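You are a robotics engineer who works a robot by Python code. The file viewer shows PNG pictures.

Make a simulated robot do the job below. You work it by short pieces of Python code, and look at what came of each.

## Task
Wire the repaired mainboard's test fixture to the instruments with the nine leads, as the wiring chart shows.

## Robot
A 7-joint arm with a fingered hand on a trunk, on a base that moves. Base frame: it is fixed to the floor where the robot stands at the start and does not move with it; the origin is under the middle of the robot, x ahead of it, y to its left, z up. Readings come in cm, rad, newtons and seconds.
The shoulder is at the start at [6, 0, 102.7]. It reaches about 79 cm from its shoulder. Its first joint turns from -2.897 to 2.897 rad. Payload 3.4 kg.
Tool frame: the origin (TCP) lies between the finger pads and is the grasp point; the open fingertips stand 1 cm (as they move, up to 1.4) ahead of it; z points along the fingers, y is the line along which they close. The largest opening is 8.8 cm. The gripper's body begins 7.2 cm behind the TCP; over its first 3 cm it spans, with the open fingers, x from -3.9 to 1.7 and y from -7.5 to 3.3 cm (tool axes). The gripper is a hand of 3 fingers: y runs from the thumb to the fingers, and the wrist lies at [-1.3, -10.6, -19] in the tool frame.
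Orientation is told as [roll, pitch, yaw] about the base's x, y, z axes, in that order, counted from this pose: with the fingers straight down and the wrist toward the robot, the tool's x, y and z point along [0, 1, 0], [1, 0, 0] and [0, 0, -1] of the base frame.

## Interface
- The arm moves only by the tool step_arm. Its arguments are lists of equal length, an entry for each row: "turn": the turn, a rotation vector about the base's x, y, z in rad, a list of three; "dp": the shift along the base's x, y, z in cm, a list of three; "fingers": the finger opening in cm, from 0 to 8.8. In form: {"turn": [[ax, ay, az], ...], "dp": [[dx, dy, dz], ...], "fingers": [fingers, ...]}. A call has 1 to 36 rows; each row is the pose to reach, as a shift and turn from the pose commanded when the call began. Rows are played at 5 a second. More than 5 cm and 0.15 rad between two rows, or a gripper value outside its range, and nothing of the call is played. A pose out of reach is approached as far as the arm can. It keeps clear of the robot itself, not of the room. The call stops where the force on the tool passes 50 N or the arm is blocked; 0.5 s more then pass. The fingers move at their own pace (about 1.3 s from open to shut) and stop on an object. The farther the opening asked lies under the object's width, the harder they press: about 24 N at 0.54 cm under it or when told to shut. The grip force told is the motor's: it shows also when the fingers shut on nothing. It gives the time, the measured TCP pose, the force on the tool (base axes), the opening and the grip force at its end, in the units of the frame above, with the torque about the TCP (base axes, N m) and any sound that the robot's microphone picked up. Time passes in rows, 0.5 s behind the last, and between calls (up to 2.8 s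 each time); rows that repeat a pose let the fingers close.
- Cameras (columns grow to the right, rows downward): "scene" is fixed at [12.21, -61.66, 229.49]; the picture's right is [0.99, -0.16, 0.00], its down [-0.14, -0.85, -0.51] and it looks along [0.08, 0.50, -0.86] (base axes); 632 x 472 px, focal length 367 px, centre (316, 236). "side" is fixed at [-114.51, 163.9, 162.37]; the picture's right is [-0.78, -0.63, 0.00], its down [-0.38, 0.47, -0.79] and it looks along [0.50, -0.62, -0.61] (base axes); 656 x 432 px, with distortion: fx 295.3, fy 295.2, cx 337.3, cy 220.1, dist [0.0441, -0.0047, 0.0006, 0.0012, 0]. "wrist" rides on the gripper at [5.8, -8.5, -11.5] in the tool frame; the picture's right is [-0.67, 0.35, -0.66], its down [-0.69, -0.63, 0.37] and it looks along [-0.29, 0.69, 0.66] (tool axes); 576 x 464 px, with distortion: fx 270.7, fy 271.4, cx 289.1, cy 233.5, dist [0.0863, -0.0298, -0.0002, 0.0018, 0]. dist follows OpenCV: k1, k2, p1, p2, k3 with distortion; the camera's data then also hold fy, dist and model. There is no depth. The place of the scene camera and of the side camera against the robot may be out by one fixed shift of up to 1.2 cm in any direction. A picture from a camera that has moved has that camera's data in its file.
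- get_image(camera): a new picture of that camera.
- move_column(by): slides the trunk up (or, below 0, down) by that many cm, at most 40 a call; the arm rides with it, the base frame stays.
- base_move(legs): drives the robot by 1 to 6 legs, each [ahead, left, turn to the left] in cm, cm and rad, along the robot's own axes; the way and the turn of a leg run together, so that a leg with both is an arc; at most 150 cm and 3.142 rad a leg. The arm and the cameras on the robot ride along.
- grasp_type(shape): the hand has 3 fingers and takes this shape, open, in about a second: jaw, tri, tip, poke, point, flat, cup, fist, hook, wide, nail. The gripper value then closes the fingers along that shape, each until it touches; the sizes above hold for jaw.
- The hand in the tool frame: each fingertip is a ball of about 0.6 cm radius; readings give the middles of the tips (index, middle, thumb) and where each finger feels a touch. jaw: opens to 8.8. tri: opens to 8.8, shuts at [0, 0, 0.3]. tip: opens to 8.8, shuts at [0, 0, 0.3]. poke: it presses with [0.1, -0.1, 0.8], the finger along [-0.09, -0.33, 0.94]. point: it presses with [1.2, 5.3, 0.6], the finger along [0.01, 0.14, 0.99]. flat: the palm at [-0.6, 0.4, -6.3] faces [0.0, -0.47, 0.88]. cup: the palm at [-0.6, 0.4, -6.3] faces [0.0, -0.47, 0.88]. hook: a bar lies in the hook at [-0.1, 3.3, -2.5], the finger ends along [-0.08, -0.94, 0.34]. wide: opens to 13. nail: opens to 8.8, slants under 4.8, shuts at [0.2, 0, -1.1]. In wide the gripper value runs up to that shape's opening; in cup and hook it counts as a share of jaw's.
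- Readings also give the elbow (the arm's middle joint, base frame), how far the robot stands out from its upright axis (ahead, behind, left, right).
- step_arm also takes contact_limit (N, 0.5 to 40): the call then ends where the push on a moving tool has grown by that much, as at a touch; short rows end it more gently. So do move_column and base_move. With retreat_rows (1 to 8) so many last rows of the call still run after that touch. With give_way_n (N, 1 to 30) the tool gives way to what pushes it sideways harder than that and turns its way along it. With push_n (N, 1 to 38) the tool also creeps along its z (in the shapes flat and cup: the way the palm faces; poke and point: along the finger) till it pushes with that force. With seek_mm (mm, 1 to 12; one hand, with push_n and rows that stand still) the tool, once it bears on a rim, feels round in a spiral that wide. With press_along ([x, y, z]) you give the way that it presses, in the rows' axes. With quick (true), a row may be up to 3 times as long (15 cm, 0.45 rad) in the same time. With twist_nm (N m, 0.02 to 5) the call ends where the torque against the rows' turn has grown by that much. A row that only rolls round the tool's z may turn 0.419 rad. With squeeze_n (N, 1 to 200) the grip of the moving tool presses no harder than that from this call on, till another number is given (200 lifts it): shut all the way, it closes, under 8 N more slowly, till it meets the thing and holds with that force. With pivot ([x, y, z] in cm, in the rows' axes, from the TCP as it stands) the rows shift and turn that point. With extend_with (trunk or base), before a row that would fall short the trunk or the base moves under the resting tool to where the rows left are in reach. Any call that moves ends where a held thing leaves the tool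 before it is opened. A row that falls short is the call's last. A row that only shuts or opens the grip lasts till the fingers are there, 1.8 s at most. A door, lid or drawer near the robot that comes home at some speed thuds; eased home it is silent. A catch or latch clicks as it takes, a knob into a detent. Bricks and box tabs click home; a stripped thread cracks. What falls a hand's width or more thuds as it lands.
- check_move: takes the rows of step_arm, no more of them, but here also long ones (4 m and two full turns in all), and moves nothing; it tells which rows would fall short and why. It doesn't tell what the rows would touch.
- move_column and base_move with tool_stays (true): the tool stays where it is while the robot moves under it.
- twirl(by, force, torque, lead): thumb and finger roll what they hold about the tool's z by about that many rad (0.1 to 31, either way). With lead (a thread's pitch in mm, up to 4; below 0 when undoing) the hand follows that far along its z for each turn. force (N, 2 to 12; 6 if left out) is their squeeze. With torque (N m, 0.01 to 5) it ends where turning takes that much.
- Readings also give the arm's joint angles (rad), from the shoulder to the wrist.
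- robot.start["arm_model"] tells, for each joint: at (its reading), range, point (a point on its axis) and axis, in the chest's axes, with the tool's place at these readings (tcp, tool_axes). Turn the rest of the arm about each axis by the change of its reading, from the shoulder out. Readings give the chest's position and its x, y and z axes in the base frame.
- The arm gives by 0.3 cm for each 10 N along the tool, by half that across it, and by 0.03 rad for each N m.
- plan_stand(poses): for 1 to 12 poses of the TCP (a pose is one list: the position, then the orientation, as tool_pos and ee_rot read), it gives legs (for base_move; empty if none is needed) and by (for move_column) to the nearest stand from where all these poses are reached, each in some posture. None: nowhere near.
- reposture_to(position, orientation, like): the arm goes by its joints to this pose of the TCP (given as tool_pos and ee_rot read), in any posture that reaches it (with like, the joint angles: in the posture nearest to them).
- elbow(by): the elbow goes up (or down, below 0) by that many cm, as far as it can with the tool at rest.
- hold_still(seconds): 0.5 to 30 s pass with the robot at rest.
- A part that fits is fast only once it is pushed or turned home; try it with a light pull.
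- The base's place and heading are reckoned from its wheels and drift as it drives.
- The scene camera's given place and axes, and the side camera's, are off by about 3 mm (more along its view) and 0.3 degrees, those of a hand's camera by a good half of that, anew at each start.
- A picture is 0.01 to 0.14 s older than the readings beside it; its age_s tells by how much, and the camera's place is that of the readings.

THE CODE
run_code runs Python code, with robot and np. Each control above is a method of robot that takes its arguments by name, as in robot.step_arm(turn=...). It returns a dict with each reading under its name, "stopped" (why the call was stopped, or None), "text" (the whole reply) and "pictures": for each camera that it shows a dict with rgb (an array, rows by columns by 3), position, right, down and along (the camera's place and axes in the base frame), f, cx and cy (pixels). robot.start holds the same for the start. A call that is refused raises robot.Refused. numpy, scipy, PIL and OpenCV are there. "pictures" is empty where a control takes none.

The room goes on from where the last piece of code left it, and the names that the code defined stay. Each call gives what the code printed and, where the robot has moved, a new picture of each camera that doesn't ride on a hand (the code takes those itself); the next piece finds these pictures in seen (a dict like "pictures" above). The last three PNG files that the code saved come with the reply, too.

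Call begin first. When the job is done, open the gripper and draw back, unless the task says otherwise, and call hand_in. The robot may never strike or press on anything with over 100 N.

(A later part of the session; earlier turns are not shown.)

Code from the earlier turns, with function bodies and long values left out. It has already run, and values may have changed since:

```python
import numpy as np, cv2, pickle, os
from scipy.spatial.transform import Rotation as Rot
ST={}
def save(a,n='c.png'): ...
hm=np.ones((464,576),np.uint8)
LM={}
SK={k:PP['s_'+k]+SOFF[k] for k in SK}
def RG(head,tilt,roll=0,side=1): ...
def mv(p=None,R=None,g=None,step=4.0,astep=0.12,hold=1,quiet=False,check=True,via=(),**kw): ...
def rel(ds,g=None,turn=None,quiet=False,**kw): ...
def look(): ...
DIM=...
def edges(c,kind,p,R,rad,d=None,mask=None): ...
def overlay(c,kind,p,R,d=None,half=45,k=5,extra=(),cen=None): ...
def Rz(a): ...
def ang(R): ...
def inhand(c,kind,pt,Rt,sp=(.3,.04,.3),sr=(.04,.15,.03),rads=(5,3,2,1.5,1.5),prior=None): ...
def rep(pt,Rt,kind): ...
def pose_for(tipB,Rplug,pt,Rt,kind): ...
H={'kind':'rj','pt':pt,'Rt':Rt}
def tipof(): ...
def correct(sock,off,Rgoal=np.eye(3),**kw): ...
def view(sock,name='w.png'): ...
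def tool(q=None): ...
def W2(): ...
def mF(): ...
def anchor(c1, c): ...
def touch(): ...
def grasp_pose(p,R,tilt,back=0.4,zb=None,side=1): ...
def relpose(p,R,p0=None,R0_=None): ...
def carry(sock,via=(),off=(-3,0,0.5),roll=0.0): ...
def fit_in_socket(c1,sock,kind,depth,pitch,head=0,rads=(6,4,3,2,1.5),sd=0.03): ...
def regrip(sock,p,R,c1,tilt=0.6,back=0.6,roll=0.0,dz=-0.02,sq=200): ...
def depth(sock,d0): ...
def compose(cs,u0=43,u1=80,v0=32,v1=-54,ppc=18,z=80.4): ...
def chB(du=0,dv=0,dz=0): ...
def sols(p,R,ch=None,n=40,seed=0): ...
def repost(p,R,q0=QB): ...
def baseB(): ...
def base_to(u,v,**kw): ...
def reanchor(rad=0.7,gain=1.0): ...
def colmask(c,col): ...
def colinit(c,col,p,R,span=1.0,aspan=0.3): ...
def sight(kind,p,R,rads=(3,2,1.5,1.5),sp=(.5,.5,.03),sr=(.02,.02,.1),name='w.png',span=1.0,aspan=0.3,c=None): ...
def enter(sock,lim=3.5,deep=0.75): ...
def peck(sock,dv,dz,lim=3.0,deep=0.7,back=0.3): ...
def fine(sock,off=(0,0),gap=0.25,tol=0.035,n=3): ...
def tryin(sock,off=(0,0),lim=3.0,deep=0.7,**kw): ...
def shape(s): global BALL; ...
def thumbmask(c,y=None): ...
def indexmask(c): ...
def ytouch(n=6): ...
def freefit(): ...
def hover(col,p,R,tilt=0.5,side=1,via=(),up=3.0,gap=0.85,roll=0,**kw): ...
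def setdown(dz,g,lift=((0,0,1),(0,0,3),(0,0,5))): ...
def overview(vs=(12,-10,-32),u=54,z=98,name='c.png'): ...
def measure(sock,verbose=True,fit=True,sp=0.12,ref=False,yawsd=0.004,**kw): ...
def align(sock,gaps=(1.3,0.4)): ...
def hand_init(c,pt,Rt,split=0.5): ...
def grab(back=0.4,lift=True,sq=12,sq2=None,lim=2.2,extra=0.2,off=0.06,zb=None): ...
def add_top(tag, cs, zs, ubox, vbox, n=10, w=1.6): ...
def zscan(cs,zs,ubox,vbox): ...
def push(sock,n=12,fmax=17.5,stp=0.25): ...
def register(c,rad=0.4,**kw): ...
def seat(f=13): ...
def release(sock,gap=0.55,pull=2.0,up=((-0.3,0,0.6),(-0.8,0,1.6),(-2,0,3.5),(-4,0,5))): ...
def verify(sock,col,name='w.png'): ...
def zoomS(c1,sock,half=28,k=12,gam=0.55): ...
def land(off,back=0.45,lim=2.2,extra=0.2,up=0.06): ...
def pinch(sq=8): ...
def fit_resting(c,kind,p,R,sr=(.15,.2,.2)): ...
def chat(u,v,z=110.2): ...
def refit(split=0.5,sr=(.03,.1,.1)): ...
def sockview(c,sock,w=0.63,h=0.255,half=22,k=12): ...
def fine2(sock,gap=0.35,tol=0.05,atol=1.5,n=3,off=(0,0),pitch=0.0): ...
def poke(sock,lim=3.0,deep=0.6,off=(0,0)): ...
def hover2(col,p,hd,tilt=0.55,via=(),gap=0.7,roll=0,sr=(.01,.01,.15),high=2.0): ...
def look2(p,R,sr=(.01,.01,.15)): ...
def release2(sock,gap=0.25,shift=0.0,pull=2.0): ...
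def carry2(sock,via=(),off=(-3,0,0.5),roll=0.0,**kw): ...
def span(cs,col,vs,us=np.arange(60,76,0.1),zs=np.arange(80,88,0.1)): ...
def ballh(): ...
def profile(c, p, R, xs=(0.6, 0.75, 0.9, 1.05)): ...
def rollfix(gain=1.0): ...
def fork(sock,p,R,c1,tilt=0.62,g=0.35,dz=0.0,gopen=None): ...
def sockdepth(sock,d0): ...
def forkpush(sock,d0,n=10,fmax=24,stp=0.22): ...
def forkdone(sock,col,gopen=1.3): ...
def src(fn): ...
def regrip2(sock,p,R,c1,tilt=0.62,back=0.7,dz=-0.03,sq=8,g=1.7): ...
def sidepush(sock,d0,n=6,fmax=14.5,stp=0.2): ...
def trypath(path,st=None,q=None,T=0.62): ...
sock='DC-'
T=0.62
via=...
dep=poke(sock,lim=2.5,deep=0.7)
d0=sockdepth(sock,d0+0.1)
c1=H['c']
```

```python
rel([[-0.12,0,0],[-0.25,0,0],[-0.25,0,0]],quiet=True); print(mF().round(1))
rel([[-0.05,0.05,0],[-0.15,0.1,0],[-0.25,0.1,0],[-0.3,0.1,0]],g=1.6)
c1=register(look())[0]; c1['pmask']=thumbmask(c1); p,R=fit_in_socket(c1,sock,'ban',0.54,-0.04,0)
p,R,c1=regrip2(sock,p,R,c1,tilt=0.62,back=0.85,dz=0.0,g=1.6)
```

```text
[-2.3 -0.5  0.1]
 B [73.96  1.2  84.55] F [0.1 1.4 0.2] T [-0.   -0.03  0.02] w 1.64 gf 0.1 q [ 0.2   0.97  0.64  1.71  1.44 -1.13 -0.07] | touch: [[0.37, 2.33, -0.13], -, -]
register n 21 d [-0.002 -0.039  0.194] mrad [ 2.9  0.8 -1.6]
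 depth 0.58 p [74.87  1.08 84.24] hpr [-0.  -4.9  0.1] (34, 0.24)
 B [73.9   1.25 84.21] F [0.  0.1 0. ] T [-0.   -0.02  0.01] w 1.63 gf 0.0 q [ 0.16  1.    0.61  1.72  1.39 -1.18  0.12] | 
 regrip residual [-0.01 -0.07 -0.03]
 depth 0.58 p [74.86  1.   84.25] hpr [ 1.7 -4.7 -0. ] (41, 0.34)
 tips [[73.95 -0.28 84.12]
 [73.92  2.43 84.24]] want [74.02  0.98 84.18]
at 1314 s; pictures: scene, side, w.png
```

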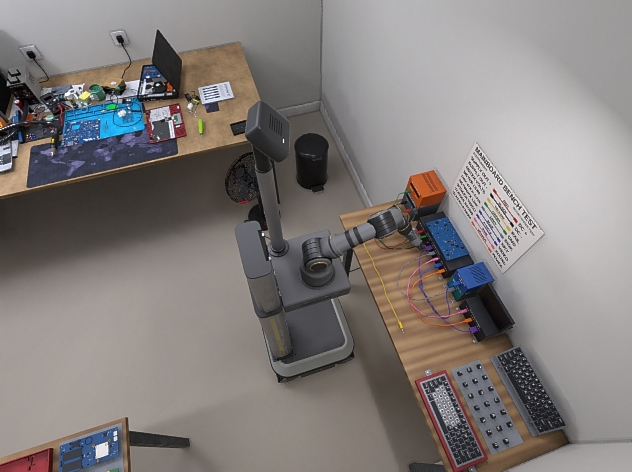

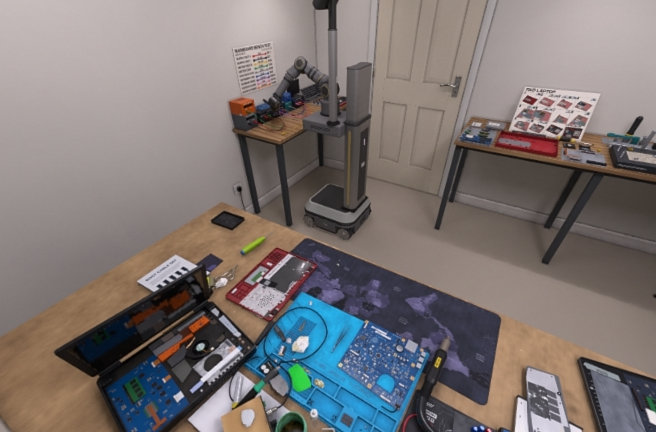

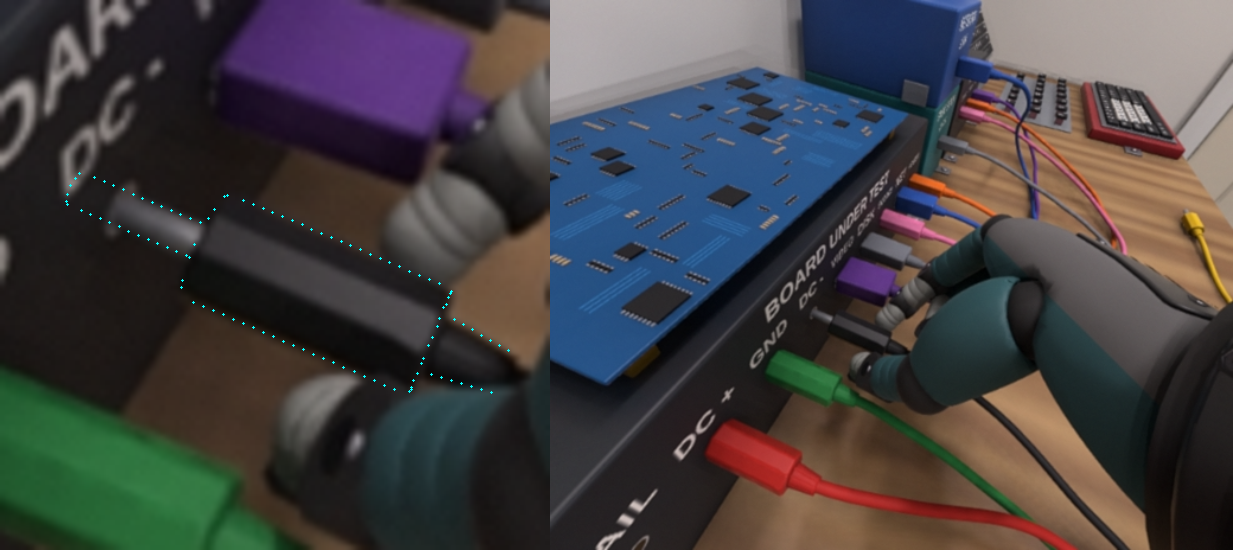

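```python
rel([[0.03,0.02,0.1]]*4,g=0.0,squeeze_n=10)
d0=sockdepth(sock,0.56)
e=SK[sock]-(H['p']-H['R'][:,0]*0.85); print(e.round(2))
e=np.clip(e,-0.25,0.25)
rel([[0.04,e[1]/2,e[2]/2]]+[[0.08,e[1],e[2]]]*3,contact_limit=4,squeeze_n=16); d0=sockdepth(sock,d0)
rel([[0,0,0]]*3,g=0.0,squeeze_n=200,quiet=True)
sn,d0=sidepush(sock,d0,n=4)
```

```text
B [73.97  1.13 84.38] F [-0.5 -0.4  0.9] T [ 0.    0.01 -0.02] w 0.98 gf 10.0 q [ 0.16  1.    0.61  1.72  1.39 -1.18  0.12] | mean force: [-0.08, -0.16, -0.02] ; touch: [[0.06, 0.64, 0.32], -, [-0.02, -0.75, 0.28]]
 depth 0.55 p [74.83  1.06 84.33] hpr [ 0.5 -2.8  0.1] (39, 0.13)
[3.32 0.03 0.16]
 B [73.99  1.1  84.35] F [0.6 0.  1.1] T [ 0.01 -0.02 -0.01] w 0.84 gf 15.4 q [ 0.16  1.    0.61  1.72  1.39 -1.18  0.12] | touch: [[0.13, 0.62, 0.31], -, [0.02, -0.75, 0.15]] ; stopped in row 2: the force on the tool changed by as much as was asked; the commanded pose now lies on the row's line, as far along as the tool got
 depth 0.55 p [74.83  1.06 84.31] hpr [ 0.4 -3.3  0.1] (40, 0.18)
 F [-1.5  0.2  0.3] [[0.12, 0.62, 0.24], None, [0.0, -0.72, 0.15]] 0.74 23.8 None  depth 0.53 p [74.81  1.05 84.29] hpr [ 0.6 -3.6  0.1] (35, 0.12)
 F [-3.6 -0.5 -0.2] [[0.11, 0.6, 0.24], None, [-0.04, -0.68, 0.3]] 0.74 24.3 None  depth 0.69 p [74.97  1.02 84.36] hpr [ 1.3 -2.1  0. ] (37, 0.08)
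 F [-3.5 -0.8 -0.3] [[0.07, 0.6, 0.26], None, [-0.08, -0.73, 0.21]] 0.74 24.5 None  depth 0.9 p [75.18  1.05 84.35] hpr [ 0.7 -2.7  0. ] (38, 0.18)
 F [-6.  -0.7  1. ] [[0.09, 0.58, 0.33], None, [-0.09, -0.68, 0.25]] 0.74 24.3 None  depth 0.97 p [75.25  1.07 84.36] hpr [ 0.3 -2.3  0.1] (37, 0.2)
[[74.63  0.16 84.25]
 [74.4   2.14 84.18]]
at 1321 s; pictures: scene, side, w.png
```

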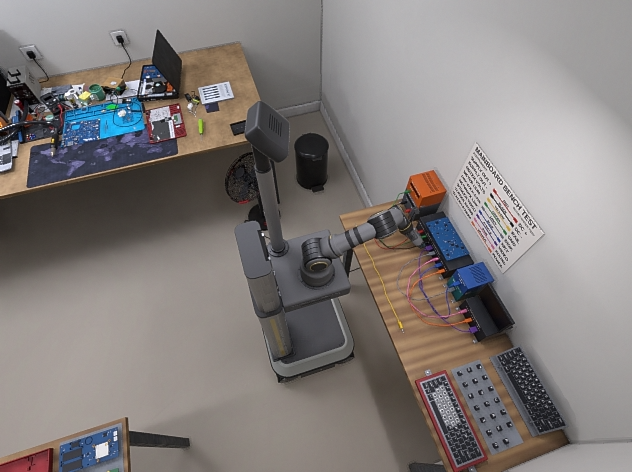

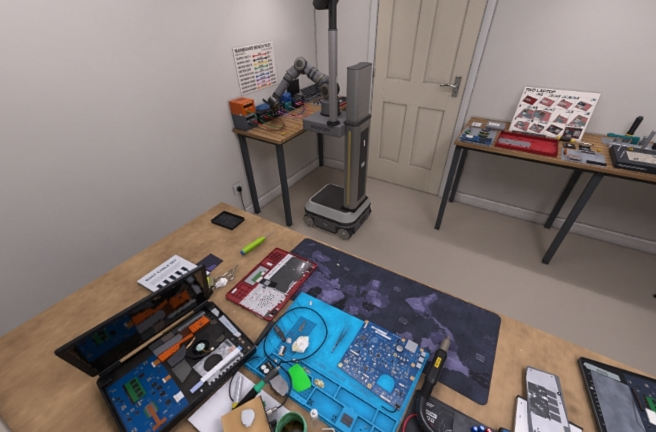

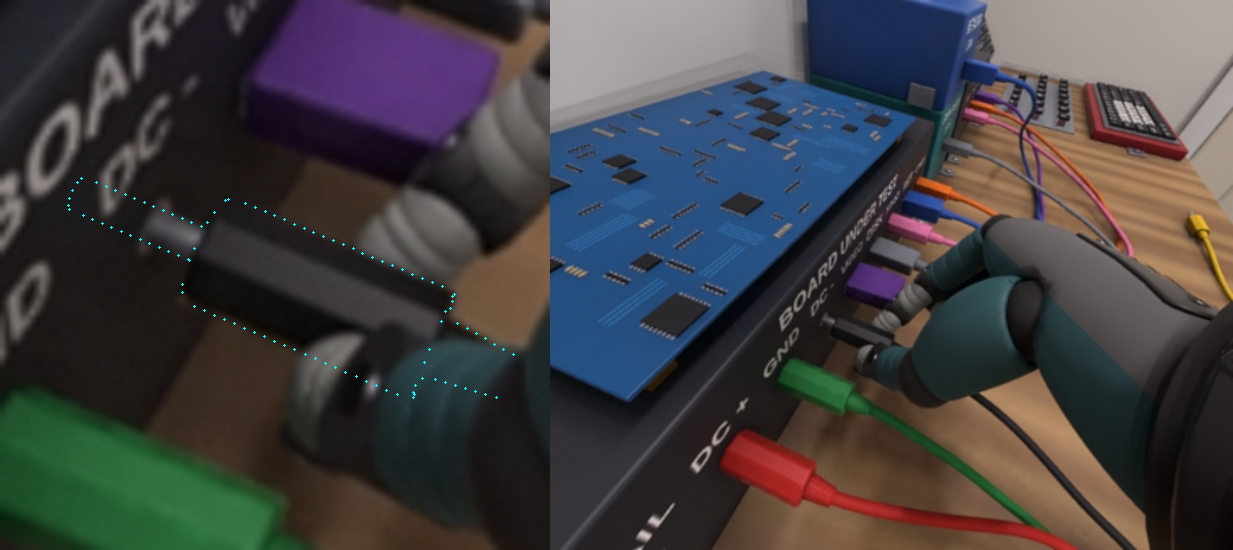

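```python
rel([[0,0,0.05],[0,0,0.1],[0,0,0.1]],quiet=True)
sn,d0=sidepush(sock,d0,n=6)
```

```text
F [-7.6 -0.4  0.6] [[0.18, 0.59, 0.35], None, [0.0, -0.73, 0.19]] 0.76 24.3 None  depth 1.11 p [75.39  1.08 84.4 ] hpr [-0.1 -1.4  0. ] (35, 0.16)
 F [-11.    0.5   0.7] [[0.07, 0.61, 0.31], None, [-0.01, -0.7, 0.15]] 0.76 24.2 None  depth 1.2 p [75.48  1.07 84.39] hpr [ 0.3 -1.8  0. ] (33, 0.18)
 F [-12.7   0.1  -0.2] [[0.12, 0.54, 0.25], None, [-0.08, -0.72, 0.18]] 0.76 24.1 None  depth 1.28 p [75.56  1.07 84.43] hpr [ 0.3 -0.7  0. ] (35, 0.27)
 F [-10.    0.6   1.2] [[0.15, 0.57, 0.31], None, [-0.11, -0.72, 0.14]] 0.76 24.5 snap  depth 1.59 p [75.87  1.03 84.35] hpr [ 2.  -3.9 -0. ] (30, 0.13)
[[75.26  0.21 84.35]
 [75.06  2.13 84.41]]
at 1326 s; pictures: scene, side, w.png
```

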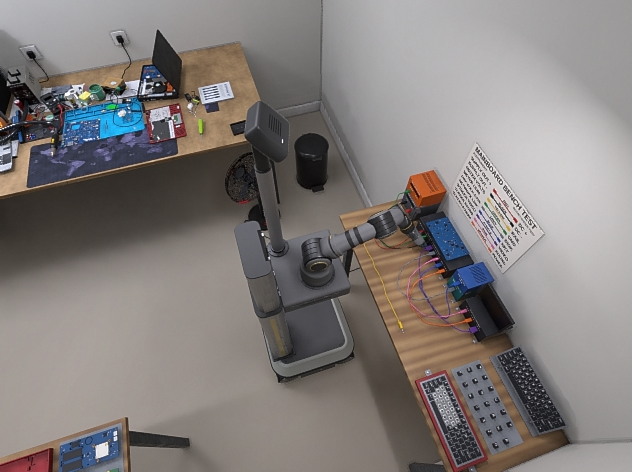

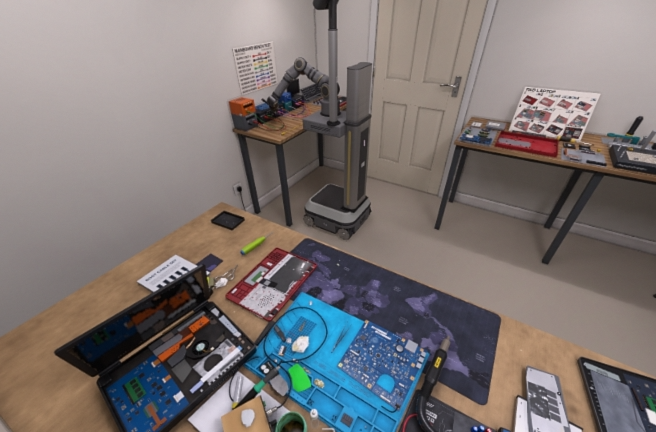

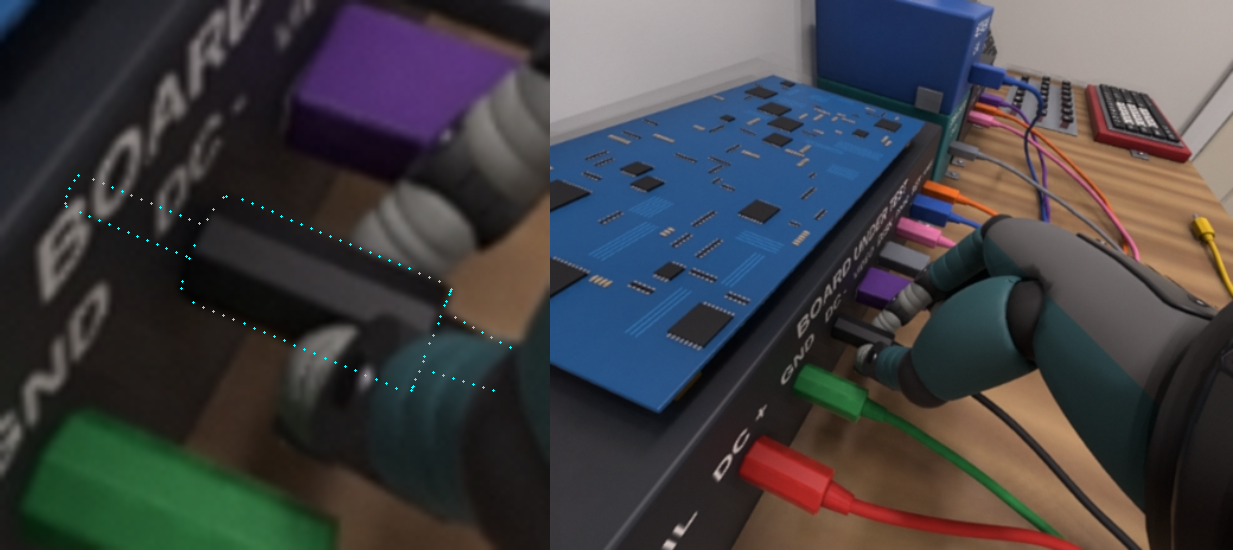

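```python
def finish(sock,col,g=1.6,shift=0.0,up=((-0.3,0,0.3),(-0.8,0,0.9),(-1.5,0,2),(-2.5,0,3.5),(-2.5,0,3.5))):
    seat(13.0); sockdepth(sock,1.6)
    for i in range(8):
        f=mF()[0]
        if f>2: break
        rel([[-np.clip((2.6-f)*0.035,0.06,0.35),0,0]]*3,quiet=True)
    print('pull test',mF().round(1),ST['r'].get('heard')); sockdepth(sock,1.6)
    rel([[0.08,0,0],[0.15,0,0],[0.15,0,0]],quiet=True)
    rel([[0,shift/2,0],[-0.08,shift,0],[-0.08,shift,0],[-0.08,shift,0]],g=g)
    LM['s_'+sock]['off']=True
    rel(up,contact_limit=5)
    verify(sock,col)
finish(sock,'black',g=1.55,shift=0.05)
```

```text
seat [-10.4   0.9   0.7]
 seat [-14.4   0.2   1.5]
 depth 1.65 p [75.94  1.02 84.38] hpr [ 2.7 -2.9 -0.1] (28, 0.19)
pull test [2.5 0.7 1.2] None
 depth 1.64 p [75.93  1.04 84.35] hpr [ 2.  -4.1 -0.1] (33, 0.14)
 B [74.78  1.22 84.37] F [-0.3  3.8  2.3] T [-0.03 -0.02 -0.03] w 1.81 gf 0.0 q [ 0.15  1.01  0.6   1.67  1.4  -1.18  0.09] | mean force: [-0.42, 2.43, 1.99] ; touch: [[-0.04, 2.5, -0.61], -, -]
 B [72.33  1.1  87.93] F [-0.2  0.  -0.2] T [ 0.01 -0.01 -0.04] w 1.81 gf 0.1 q [ 0.2   0.86  0.65  1.83  1.46 -1.19  0.1 ] | 
register n 22 d [-0.023 -0.017  0.023] mrad [ 3.4  1.  -1.6]
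 gap to the front 0.04 (27, 0.3)
at 1335 s; pictures: scene, side, w.png
```

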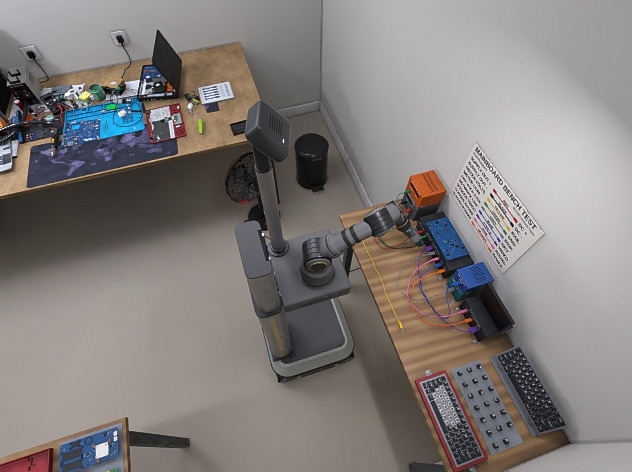

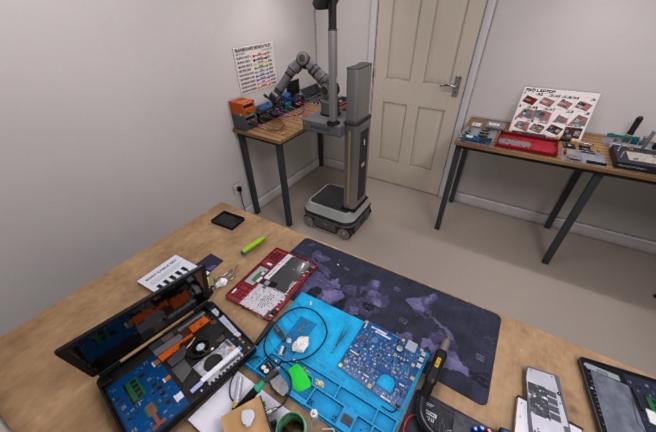

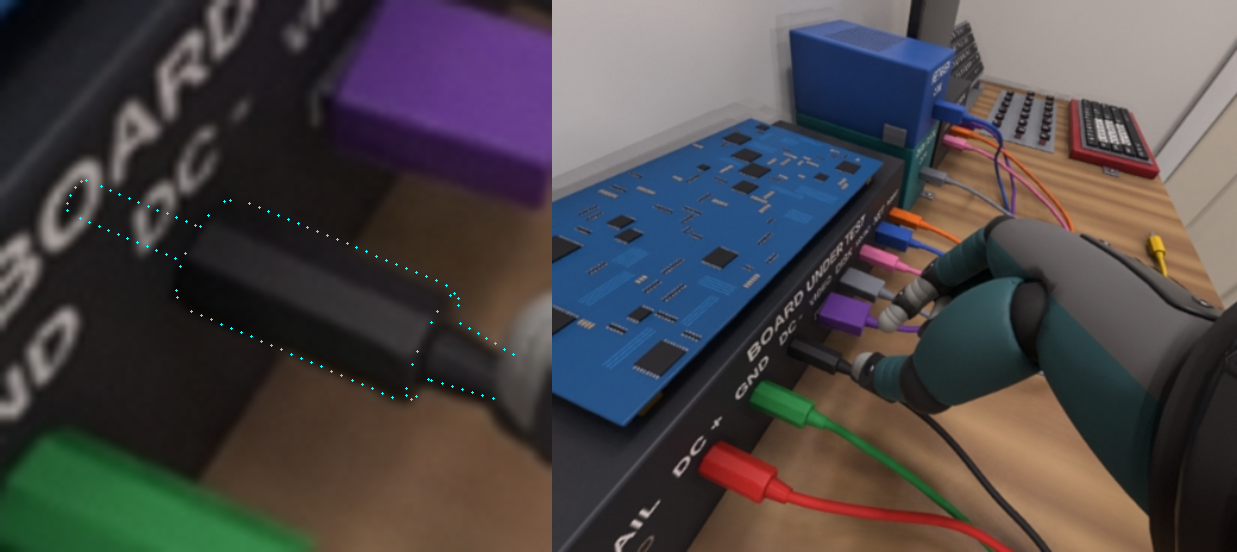

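```python
verify('VIDEO','purple','v.png')
mv(np.array([64,4,95.0]),RG(0.2,0.62),g=2.1,via=[(np.array([69,1,92.0]),RG(0,0.62))],hold=1)
base_to(8,8,tool_stays=True)
path=[((62,4,94),25),((58,6,91),50),((53,12,88),72),((50.1,17.5,85),90),((50.1,19.1,81),90),((50.5,19.1,86),88),((54,18,92),65),((61,17.5,96),35),((68,18,96),8),((72,19.6,94),0),((75,19.6,93.5),0)]
for st in [(8,8),(8,10),(6,8),(8,4),(10,4)]:
    print(st); trypath(path,st=st)
```

```text
register n 22 d [-0.023 -0.018  0.022] mrad [ 3.4  1.  -1.6]
 gap to the front 0.06 (32, 0.5)
 B [64.12  4.05 94.92] F [-1.1 -0.  -0.2] T [-0.01  0.    0.03] w 2.25 gf 0.0 q [ 0.35  0.42  0.87  2.27  1.56 -1.06  0.09] | 
 B [64.01  4.1  94.92] F [-0.4  0.1  0.5] T [-0.02  0.   -0.01] w 2.28 gf 0.0 q [ 0.51  0.53  0.69  2.03  1.4  -0.85 -0.13] | 
 base (array([7.836, 8.044]), np.float64(-0.0009857284018916501))
(8, 8)
   [ 0.64  0.49  0.7   2.19  1.06 -0.65 -0.02] 0.0 [ 27.   1. 132.] [ 47.   8. 109.]
   [ 1.07  0.63  0.93  2.35  0.37 -0.51  0.04] 0.0 [ 25.  -6. 130.] [ 42.   4. 106.]
   [ 1.19  0.83  0.99  2.44 -0.01 -0.43 -0.07] 0.0 [ 24. -10. 126.] [ 39.   4. 103.]
   [ 1.12  1.    0.94  2.39 -0.21 -0.33 -0.19] 0.0 [ 27. -12. 123.] [ 40.   5. 100.]
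   [ 1.    1.14  0.83  2.33 -0.24 -0.43 -0.23] 0.0 [ 30. -11. 119.] [40.  7. 96.]
   [ 1.05  0.95  0.96  2.41 -0.11 -0.39 -0.17] 0.0 [ 28. -10. 124.] [ 39.   7. 101.]
   [ 0.95  0.61  1.1   2.47  0.44 -0.56 -0.02] 0.342 [ 26.  -3. 131.] [ 39.  12. 107.]
   [ 0.66  0.67  1.13  2.17  1.17 -0.96 -0.22] 0.0 [ 30.  -0. 130.] [ 45.  19. 111.]
   [ 0.27  0.97  0.99  1.61  1.38 -1.39 -0.21] 0.0 [ 37.   5. 123.] [ 55.  27. 111.]
   [ 0.06  1.17  0.93  1.21  1.38 -1.48 -0.27] 0.0 [ 39.   9. 119.] [ 60.  30. 109.]
   [-0.02  1.26  0.9   0.97  1.37 -1.45 -0.38] 0.0 [ 39.  11. 116.] [ 63.  30. 108.]
(8, 10)
   [ 0.69  0.49  0.69  2.19  1.01 -0.61 -0.02] 0.0 [ 27.   2. 132.] [ 47.   8. 109.]
   [ 1.15  0.66  0.95  2.33  0.33 -0.47  0.01] 0.0 [ 24.  -5. 130.] [ 42.   4. 106.]
   [ 1.29  0.86  1.01  2.42 -0.04 -0.38 -0.12] 0.0 [ 23.  -9. 126.] [ 39.   4. 103.]
   [ 1.21  1.03  0.95  2.38 -0.23 -0.26 -0.25] 0.0 [ 25. -11. 122.] [ 40.   5. 100.]
   [ 1.1   1.17  0.84  2.32 -0.26 -0.37 -0.29] 0.0 [ 28. -11. 118.] [40.  7. 96.]
   [ 1.15  0.97  0.97  2.41 -0.14 -0.33 -0.22] 0.0 [ 26.  -9. 123.] [ 39.   7. 101.]
   [ 1.06  0.63  1.12  2.47  0.39 -0.53 -0.05] 0.931 [ 25.  -3. 130.] [ 40.  11. 107.]
   [ 0.75  0.67  1.15  2.2   1.14 -0.92 -0.23] 0.0 [ 29.   0. 130.] [ 45.  19. 111.]
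   [ 0.34  0.96  1.02  1.65  1.36 -1.37 -0.22] 0.0 [ 36.   5. 124.] [ 55.  27. 111.]
   [ 0.13  1.15  0.95  1.27  1.36 -1.46 -0.26] 0.0 [ 39.  10. 119.] [ 60.  30. 109.]
   [ 0.05  1.24  0.92  1.05  1.35 -1.43 -0.37] 0.0 [ 40.  11. 117.] [ 63.  30. 108.]
(6, 8)
   [ 0.6   0.54  0.68  2.1   1.1  -0.65 -0.09] 0.0 [ 26.   1. 131.] [ 47.   8. 109.]
   [ 1.02  0.68  0.91  2.27  0.43 -0.49 -0.03] 0.0 [ 24.  -6. 129.] [ 42.   4. 106.]
   [ 1.16  0.87  0.99  2.36  0.07 -0.4  -0.14] 0.0 [ 23. -10. 126.] [ 39.   4. 103.]
   [ 1.09  1.04  0.95  2.32 -0.13 -0.29 -0.27] 0.0 [ 25. -12. 122.] [ 40.   5. 100.]
   [ 0.99  1.18  0.86  2.25 -0.16 -0.38 -0.3 ] 0.0 [ 28. -11. 118.] [40.  7. 96.]
   [ 1.03  0.98  0.97  2.34 -0.04 -0.35 -0.24] 0.0 [ 26. -10. 123.] [ 39.   7. 101.]
   [ 0.92  0.66  1.07  2.39  0.49 -0.54 -0.1 ] 0.0 [ 25.  -4. 130.] [ 39.  12. 107.]
   [ 0.63  0.73  1.1   2.09  1.17 -0.96 -0.27] 0.0 [ 29.  -0. 129.] [ 45.  19. 111.]
   [ 0.24  1.02  0.99  1.5   1.36 -1.38 -0.27] 0.0 [ 35.   5. 122.] [ 55.  27. 111.]
   [ 0.02  1.23  0.92  1.06  1.36 -1.47 -0.34] 0.0 [ 37.  10. 117.] [ 60.  30. 109.]
   [-0.09  1.34  0.91  0.77  1.35 -1.43 -0.48] 0.0 [ 38.  13. 114.] [ 63.  30. 108.]
(8, 4)
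   [ 0.53  0.51  0.72  2.18  1.16 -0.74 -0.03] 0.0 [ 28.  -2. 132.] [ 47.   8. 109.]
   [ 0.89  0.6   0.89  2.36  0.48 -0.58  0.08] 0.0 [ 26.  -7. 131.] [ 42.   4. 106.]
   [ 1.    0.77  0.95  2.45  0.08 -0.53  0.01] 0.0 [ 27. -11. 127.] [ 39.   4. 103.]
   [ 0.92  0.95  0.9   2.4  -0.14 -0.44 -0.1 ] 0.0 [ 30. -12. 124.] [ 40.   5. 100.]
   [ 0.8   1.11  0.8   2.32 -0.17 -0.54 -0.15] 0.0 [ 33. -12. 120.] [40.  7. 96.]
   [ 0.85  0.9   0.92  2.4  -0.03 -0.49 -0.09] 0.0 [ 31. -11. 125.] [ 39.   7. 101.]
   [ 0.74  0.59  1.04  2.44  0.56 -0.62  0.  ] 0.0 [ 28.  -5. 131.] [ 39.  12. 107.]
   [ 0.49  0.69  1.07  2.1   1.23 -1.02 -0.2 ] 0.0 [ 31.  -2. 129.] [ 45.  19. 111.]
   [ 0.13  1.    0.95  1.5   1.42 -1.43 -0.21] 0.0 [ 37.   4. 123.] [ 55.  27. 111.]
   [-0.08  1.21  0.89  1.05  1.42 -1.51 -0.29] 0.0 [ 39.   9. 117.] [ 60.  30. 109.]
   [-0.17  1.33  0.87  0.78  1.4  -1.47 -0.43] 0.0 [ 39.  11. 114.] [ 63.  30. 108.]
(10, 4)
   [ 0.56  0.45  0.74  2.26  1.13 -0.74  0.03] 0.0 [ 29.  -1. 133.] [ 47.   8. 109.]
   [ 0.92  0.55  0.91  2.44  0.42 -0.6   0.15] 0.0 [ 28.  -7. 131.] [ 42.   4. 106.]
   [ 1.01  0.72  0.94  2.47  0.01 -0.57  0.09] 4.559 [ 28. -10. 128.] [ 41.   3. 103.]
   [ 0.92  0.91  0.87  2.47 -0.21 -0.49 -0.03] 0.332 [ 31. -12. 125.] [ 40.   5. 100.]
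   [ 0.78  1.07  0.76  2.39 -0.21 -0.6  -0.08] 0.0 [ 35. -11. 121.] [40.  7. 96.]
   [ 0.84  0.86  0.9   2.47 -0.08 -0.54 -0.02] 0.951 [ 32. -10. 126.] [ 40.   7. 101.]
   [ 0.75  0.53  1.06  2.47  0.53 -0.64  0.09] 3.384 [ 29.  -4. 132.] [ 41.  12. 107.]
   [ 0.51  0.63  1.09  2.18  1.25 -1.01 -0.14] 0.0 [ 32.  -1. 130.] [ 45.  19. 111.]
   [ 0.15  0.95  0.96  1.6   1.44 -1.43 -0.15] 0.0 [ 39.   3. 124.] [ 55.  27. 111.]
   [-0.05  1.15  0.89  1.2   1.45 -1.52 -0.21] 0.0 [ 41.   8. 119.] [ 60.  30. 109.]
   [-0.12  1.25  0.86  0.97  1.43 -1.49 -0.33] 0.0 [ 41.   9. 116.] [ 63.  30. 108.]
at 1340 s; pictures: scene, side, v.png
```

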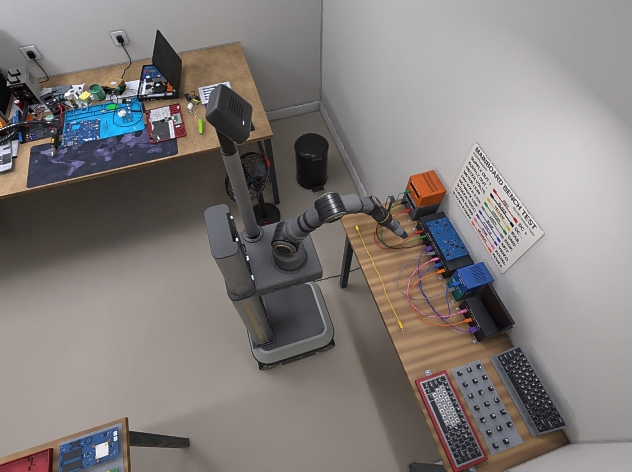

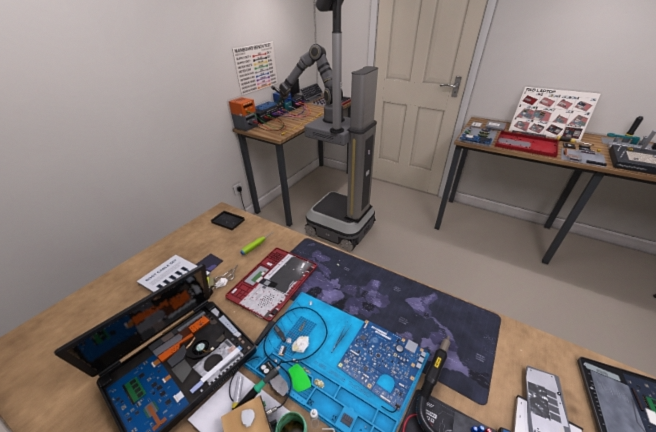

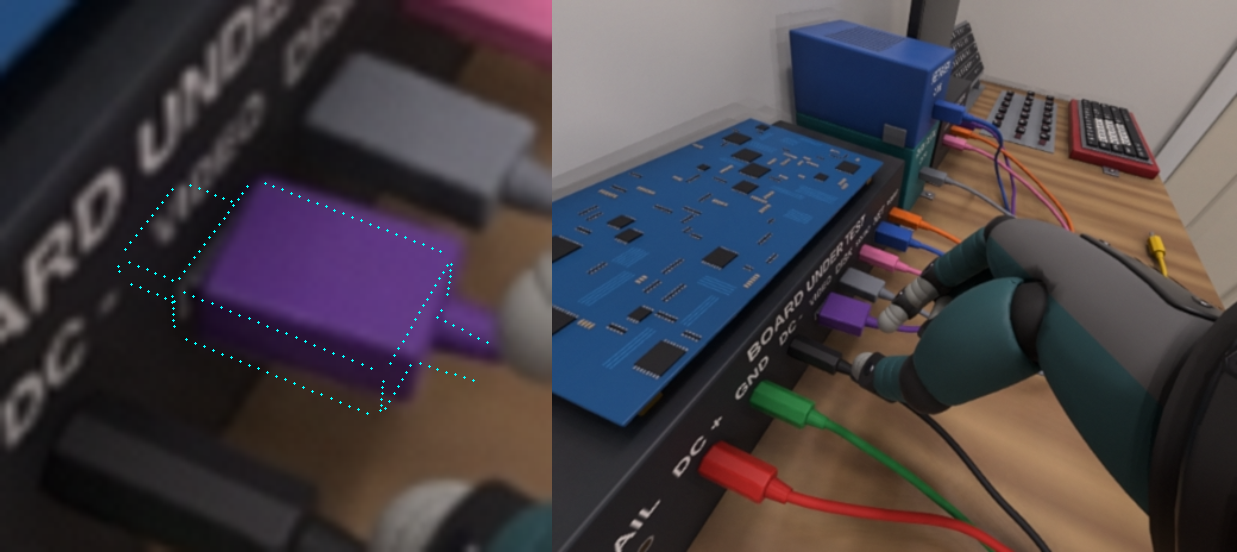

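```python
mv(np.array([70.5,-1.9,88.5]),RG(0,0.62),via=[(np.array([67,0,93.0]),RG(0,0.62))],hold=3)
reanchor()
c1=register(look())[0]; c1['pmask']=hm; H.update(col='purple',kind='hdmi')
for d_,h_ in ((0.7,0.08),(0.9,0.0)):
    p,R=fit_in_socket(c1,'VIDEO','hdmi',d_,0,h_)
p,R=fit_in_socket(c1,'VIDEO','hdmi',0.7,0,0.08)
save(np.hstack([overlay(c1,'hdmi',p,R,half=46,k=6),overlay(c1,'hdmi',SK['VIDEO']-[1.38,0,0],np.eye(3),half=46,k=6)]),'w.png'); save(cv2.resize(c1['rgb'],None,fx=2,fy=2),'v.png')
```

```text
B [70.63 -1.9  88.46] F [-0.  -0.7 -0.4] T [-0.01  0.04  0.  ] w 2.29 gf 0.0 q [ 0.4   0.91  0.54  1.61  1.38 -0.94 -0.15] | mean force: [0.97, 0.07, -0.29]
register n 23 d [-0.223 -0.235  0.107] mrad [-0.4  1.6 -2.4]
register n 22 d [-0.001 -0.001 -0.005] mrad [-0.4  1.  -0.8]
 depth 0.76 p [75.81 -2.15 84.38] hpr [ 8.6 -2.9 -0.2] (115, 0.29)
 depth 0.77 p [75.81 -2.16 84.38] hpr [ 8.6 -3.1 -0.3] (120, 0.3)
 depth 0.76 p [75.81 -2.15 84.38] hpr [ 8.6 -2.9 -0.2] (115, 0.29)
at 1341 s; pictures: scene, side, w.png, v.png
```

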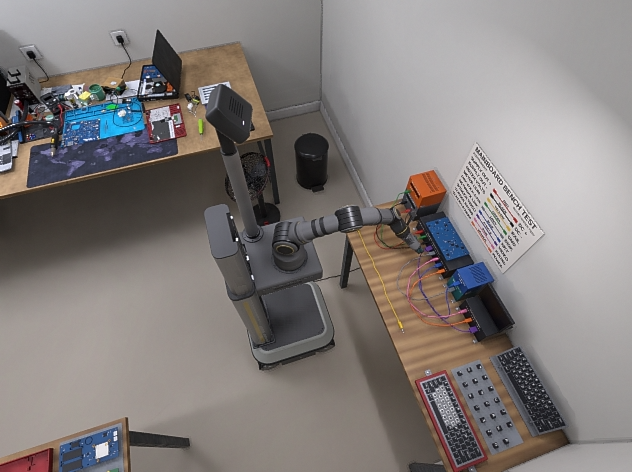

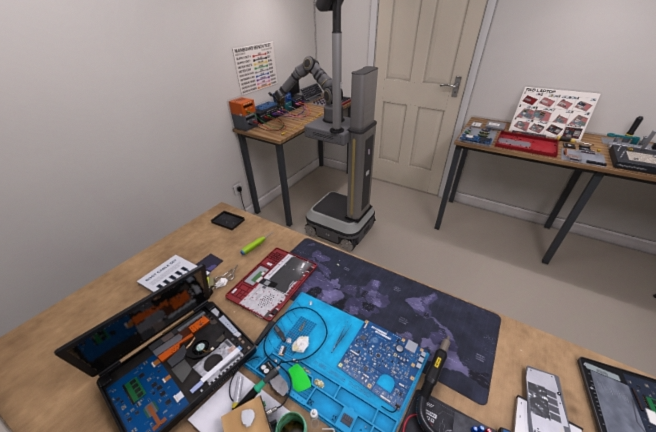

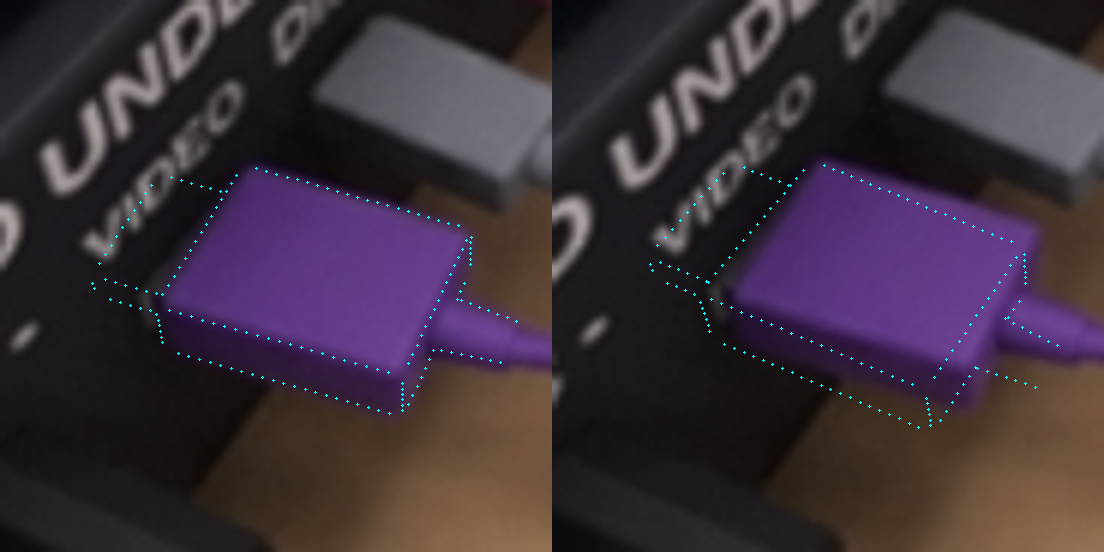

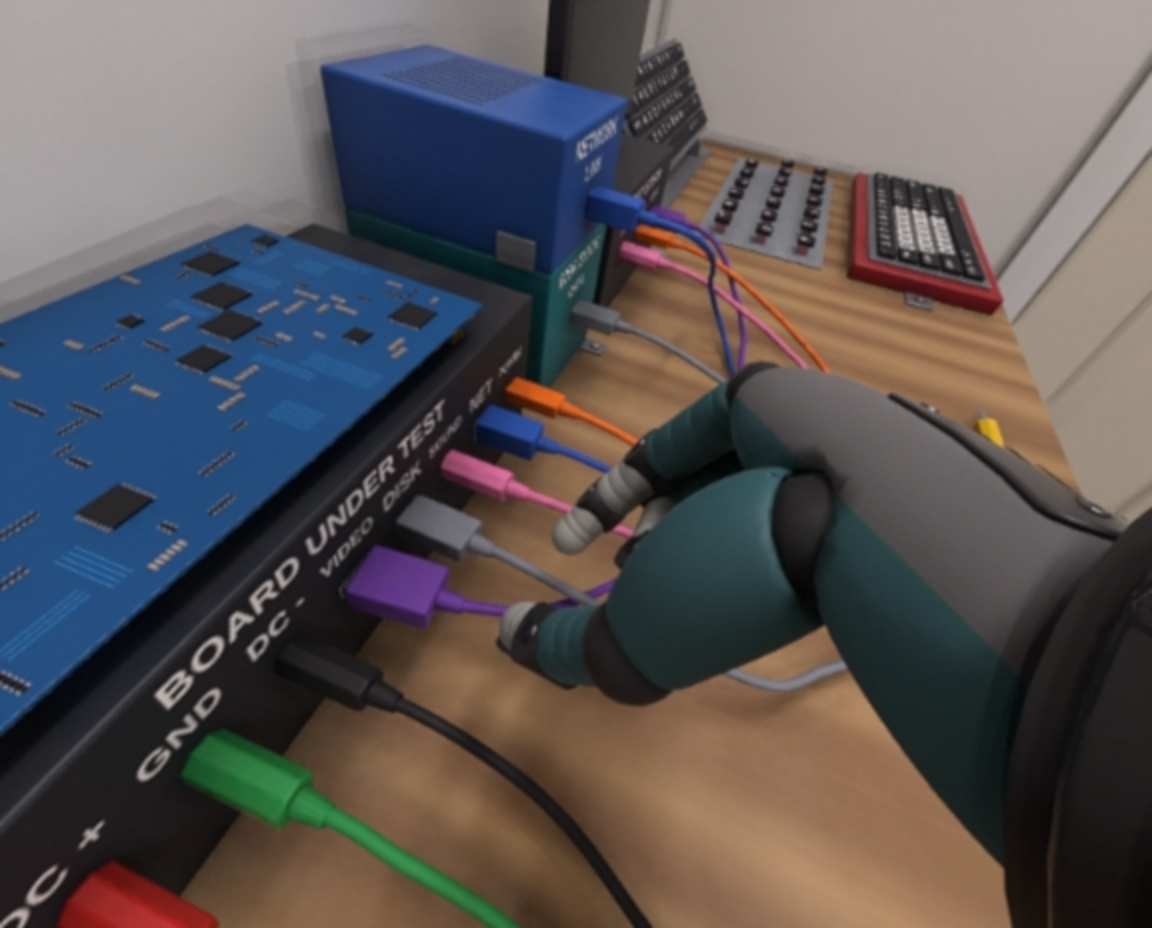

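```python
sock='VIDEO'
def fork2(sock,p,R,c1,tilt=0.62,g=1.2,behind=0.85,head=0.0,dz=0.0):
    k=H['kind']; Rg=RG(head,tilt); cpt=p-R[:,0]*(DIM[k][0]/2+behind); cpt[2]+=dz
    pg=cpt-Rg@np.array([0.05,0.0,0.3]); d,tv=relpose(pg,Rg,c1['TP'],c1['TR'])
    a=d+[0,0,min(1.5,max(0,-d[2]))]; n=int(max(2,np.ceil(np.linalg.norm(tv)/0.04),np.ceil(np.linalg.norm(a)/0.8)))
    rel([a*i/n for i in range(1,n+1)]+[a,a],turn=[tv*i/n for i in range(1,n+1)]+[tv]*2,g=g,contact_limit=4,quiet=True)
    c1=register(look(),verbose=False,sp=0.15)[0]; d=pg-c1['TP']; m=int(max(2,np.ceil(abs(d[2])/0.3)))
    rel([[d[0],d[1],d[2]*i/m] for i in range(1,m+1)]+[d],contact_limit=2.5)
    c1=register(look(),verbose=False,sp=0.15)[0]; d=pg-c1['TP']; print(' fork residual',d.round(2))
    if 0.06<np.abs(d).max()<0.4: rel([d,d,d],quiet=True)
    c1=register(look(),verbose=False,sp=0.15)[0]; c1['pmask']=thumbmask(c1)
    print(' tips',(c1['TP']+np.array(c1['tips'])@c1['TR'].T)[[0,2]].round(2),'want',cpt.round(2))
    save(np.hstack([overlay(c1,k,p,R,half=55),cv2.resize(c1['rgb'],(683,550))]),'w.png')
    return c1
c1=fork2(sock,p,R,c1,head=0.05,dz=0.03)
```

```text
B [73.39 -2.62 84.56] F [-0.1  0.3  0.5] T [ 0.01  0.01 -0.03] w 1.2 gf 0.0 q [ 0.35  1.08  0.49  1.42  1.32 -0.88 -0.2 ] | 
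 fork residual [-0.01  0.   -0.05]
 tips [[73.64 -3.57 84.32]
 [73.48 -1.15 84.27]] want [73.61 -2.49 84.29]
at 1345 s; pictures: scene, side, w.png
```

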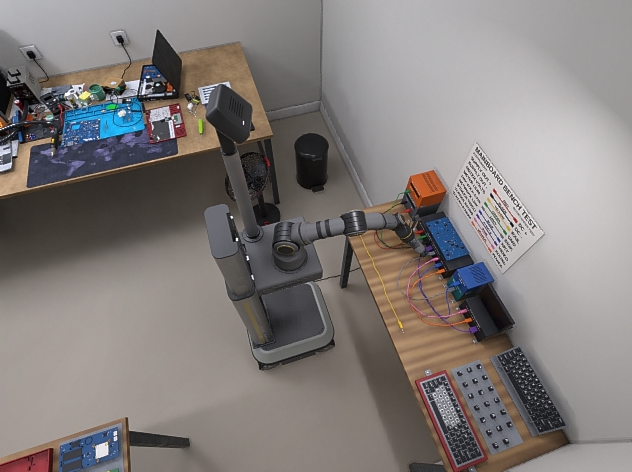

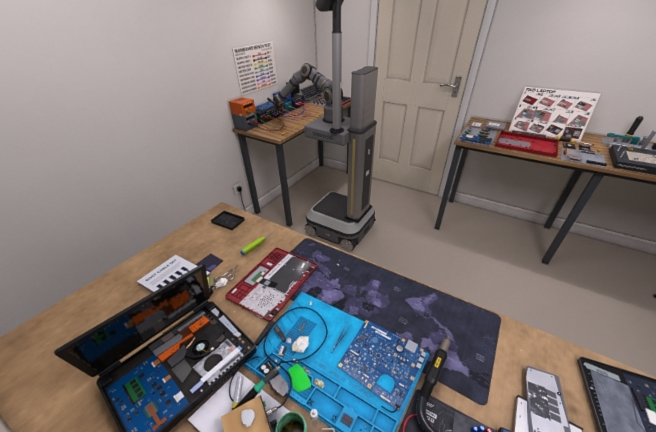

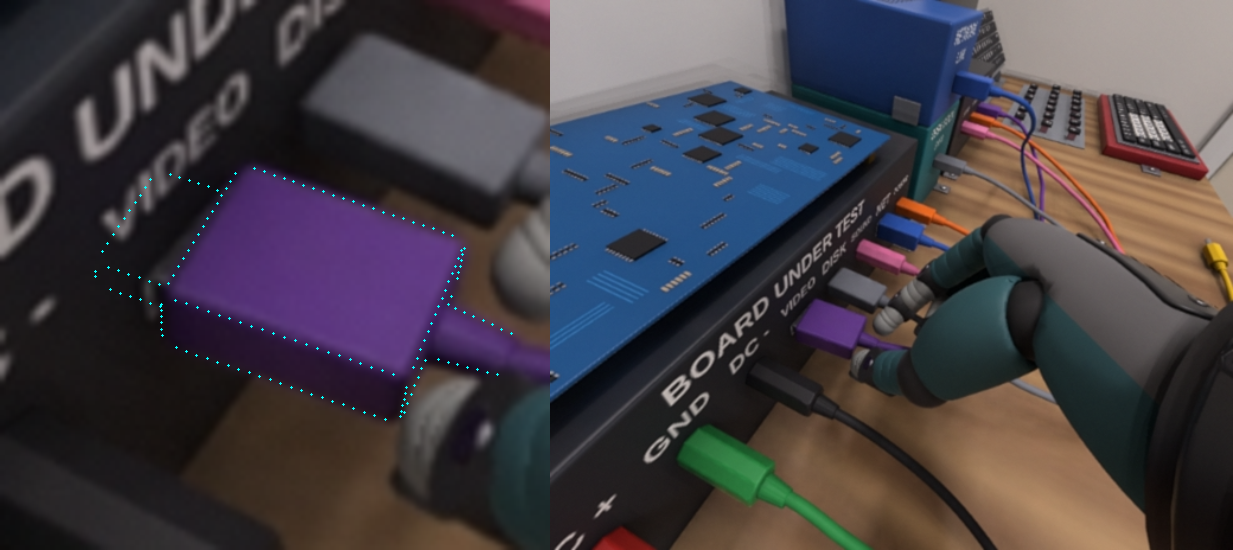

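```python
rel([[0,0,0]]*4,g=0.4,squeeze_n=7)
def sockdepth2(sock,d0,h=0.0):
    c1=register(look(),verbose=False,sp=0.12)[0]; c1['pmask']=thumbmask(c1)
    p,R=fit_in_socket(c1,sock,H['kind'],d0,0,h,rads=(5,3,2,1.5)); H['c']=c1; H['p'],H['R']=p,R
    return (p+R[:,0]*(DIM[H['kind']][0]/2+DIM[H['kind']][3]))[0]-77.3, ang(R)[0]
d0,h0=sockdepth2(sock,0.76,0.14)
r=rel([[0.06,0.12,0.03],[0.12,0.25,0.06],[0.18,0.38,0.09],[0.24,0.5,0.12],[0.24,0.5,0.12],[0.24,0.5,0.12]],contact_limit=6); print(r.get('heard'))
d0,h0=sockdepth2(sock,0.82,0.04)
save(np.hstack([overlay(H['c'],H['kind'],H['p'],H['R'],half=55),cv2.resize(H['c']['rgb'],(683,550))]),'w.png')
```

```text
B [73.38 -2.58 84.52] F [ 0.   0.7 -0.1] T [-0.01  0.03  0.01] w 0.28 gf 1.0 q [ 0.35  1.08  0.49  1.42  1.32 -0.88 -0.2 ] | mean force: [-0.13, 0.41, 0.3] ; touch: [[0.09, 0.39, 0.33], -, [0.07, -0.3, 0.3]]
 depth 0.75 p [75.8  -2.19 84.42] hpr [ 9.3 -1.5 -0.1] (106, 0.28)
 B [73.4  -2.27 84.6 ] F [-3.  -0.8 -0.4] T [ 0.01  0.01 -0.02] w 0.01 gf 0.5 q [ 0.35  1.09  0.5   1.41  1.33 -0.89 -0.2 ] | mean force: [-3.26, -1.71, -0.2] ; touch: [[0.1, 0.42, 0.38], -, [0.09, -0.08, 0.25]]
None
 depth 0.76 p [75.79 -2.1  84.42] hpr [ 6.2 -1.7 -0.4] (103, 0.25)
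at 1348 s; pictures: scene, side, w.png
```

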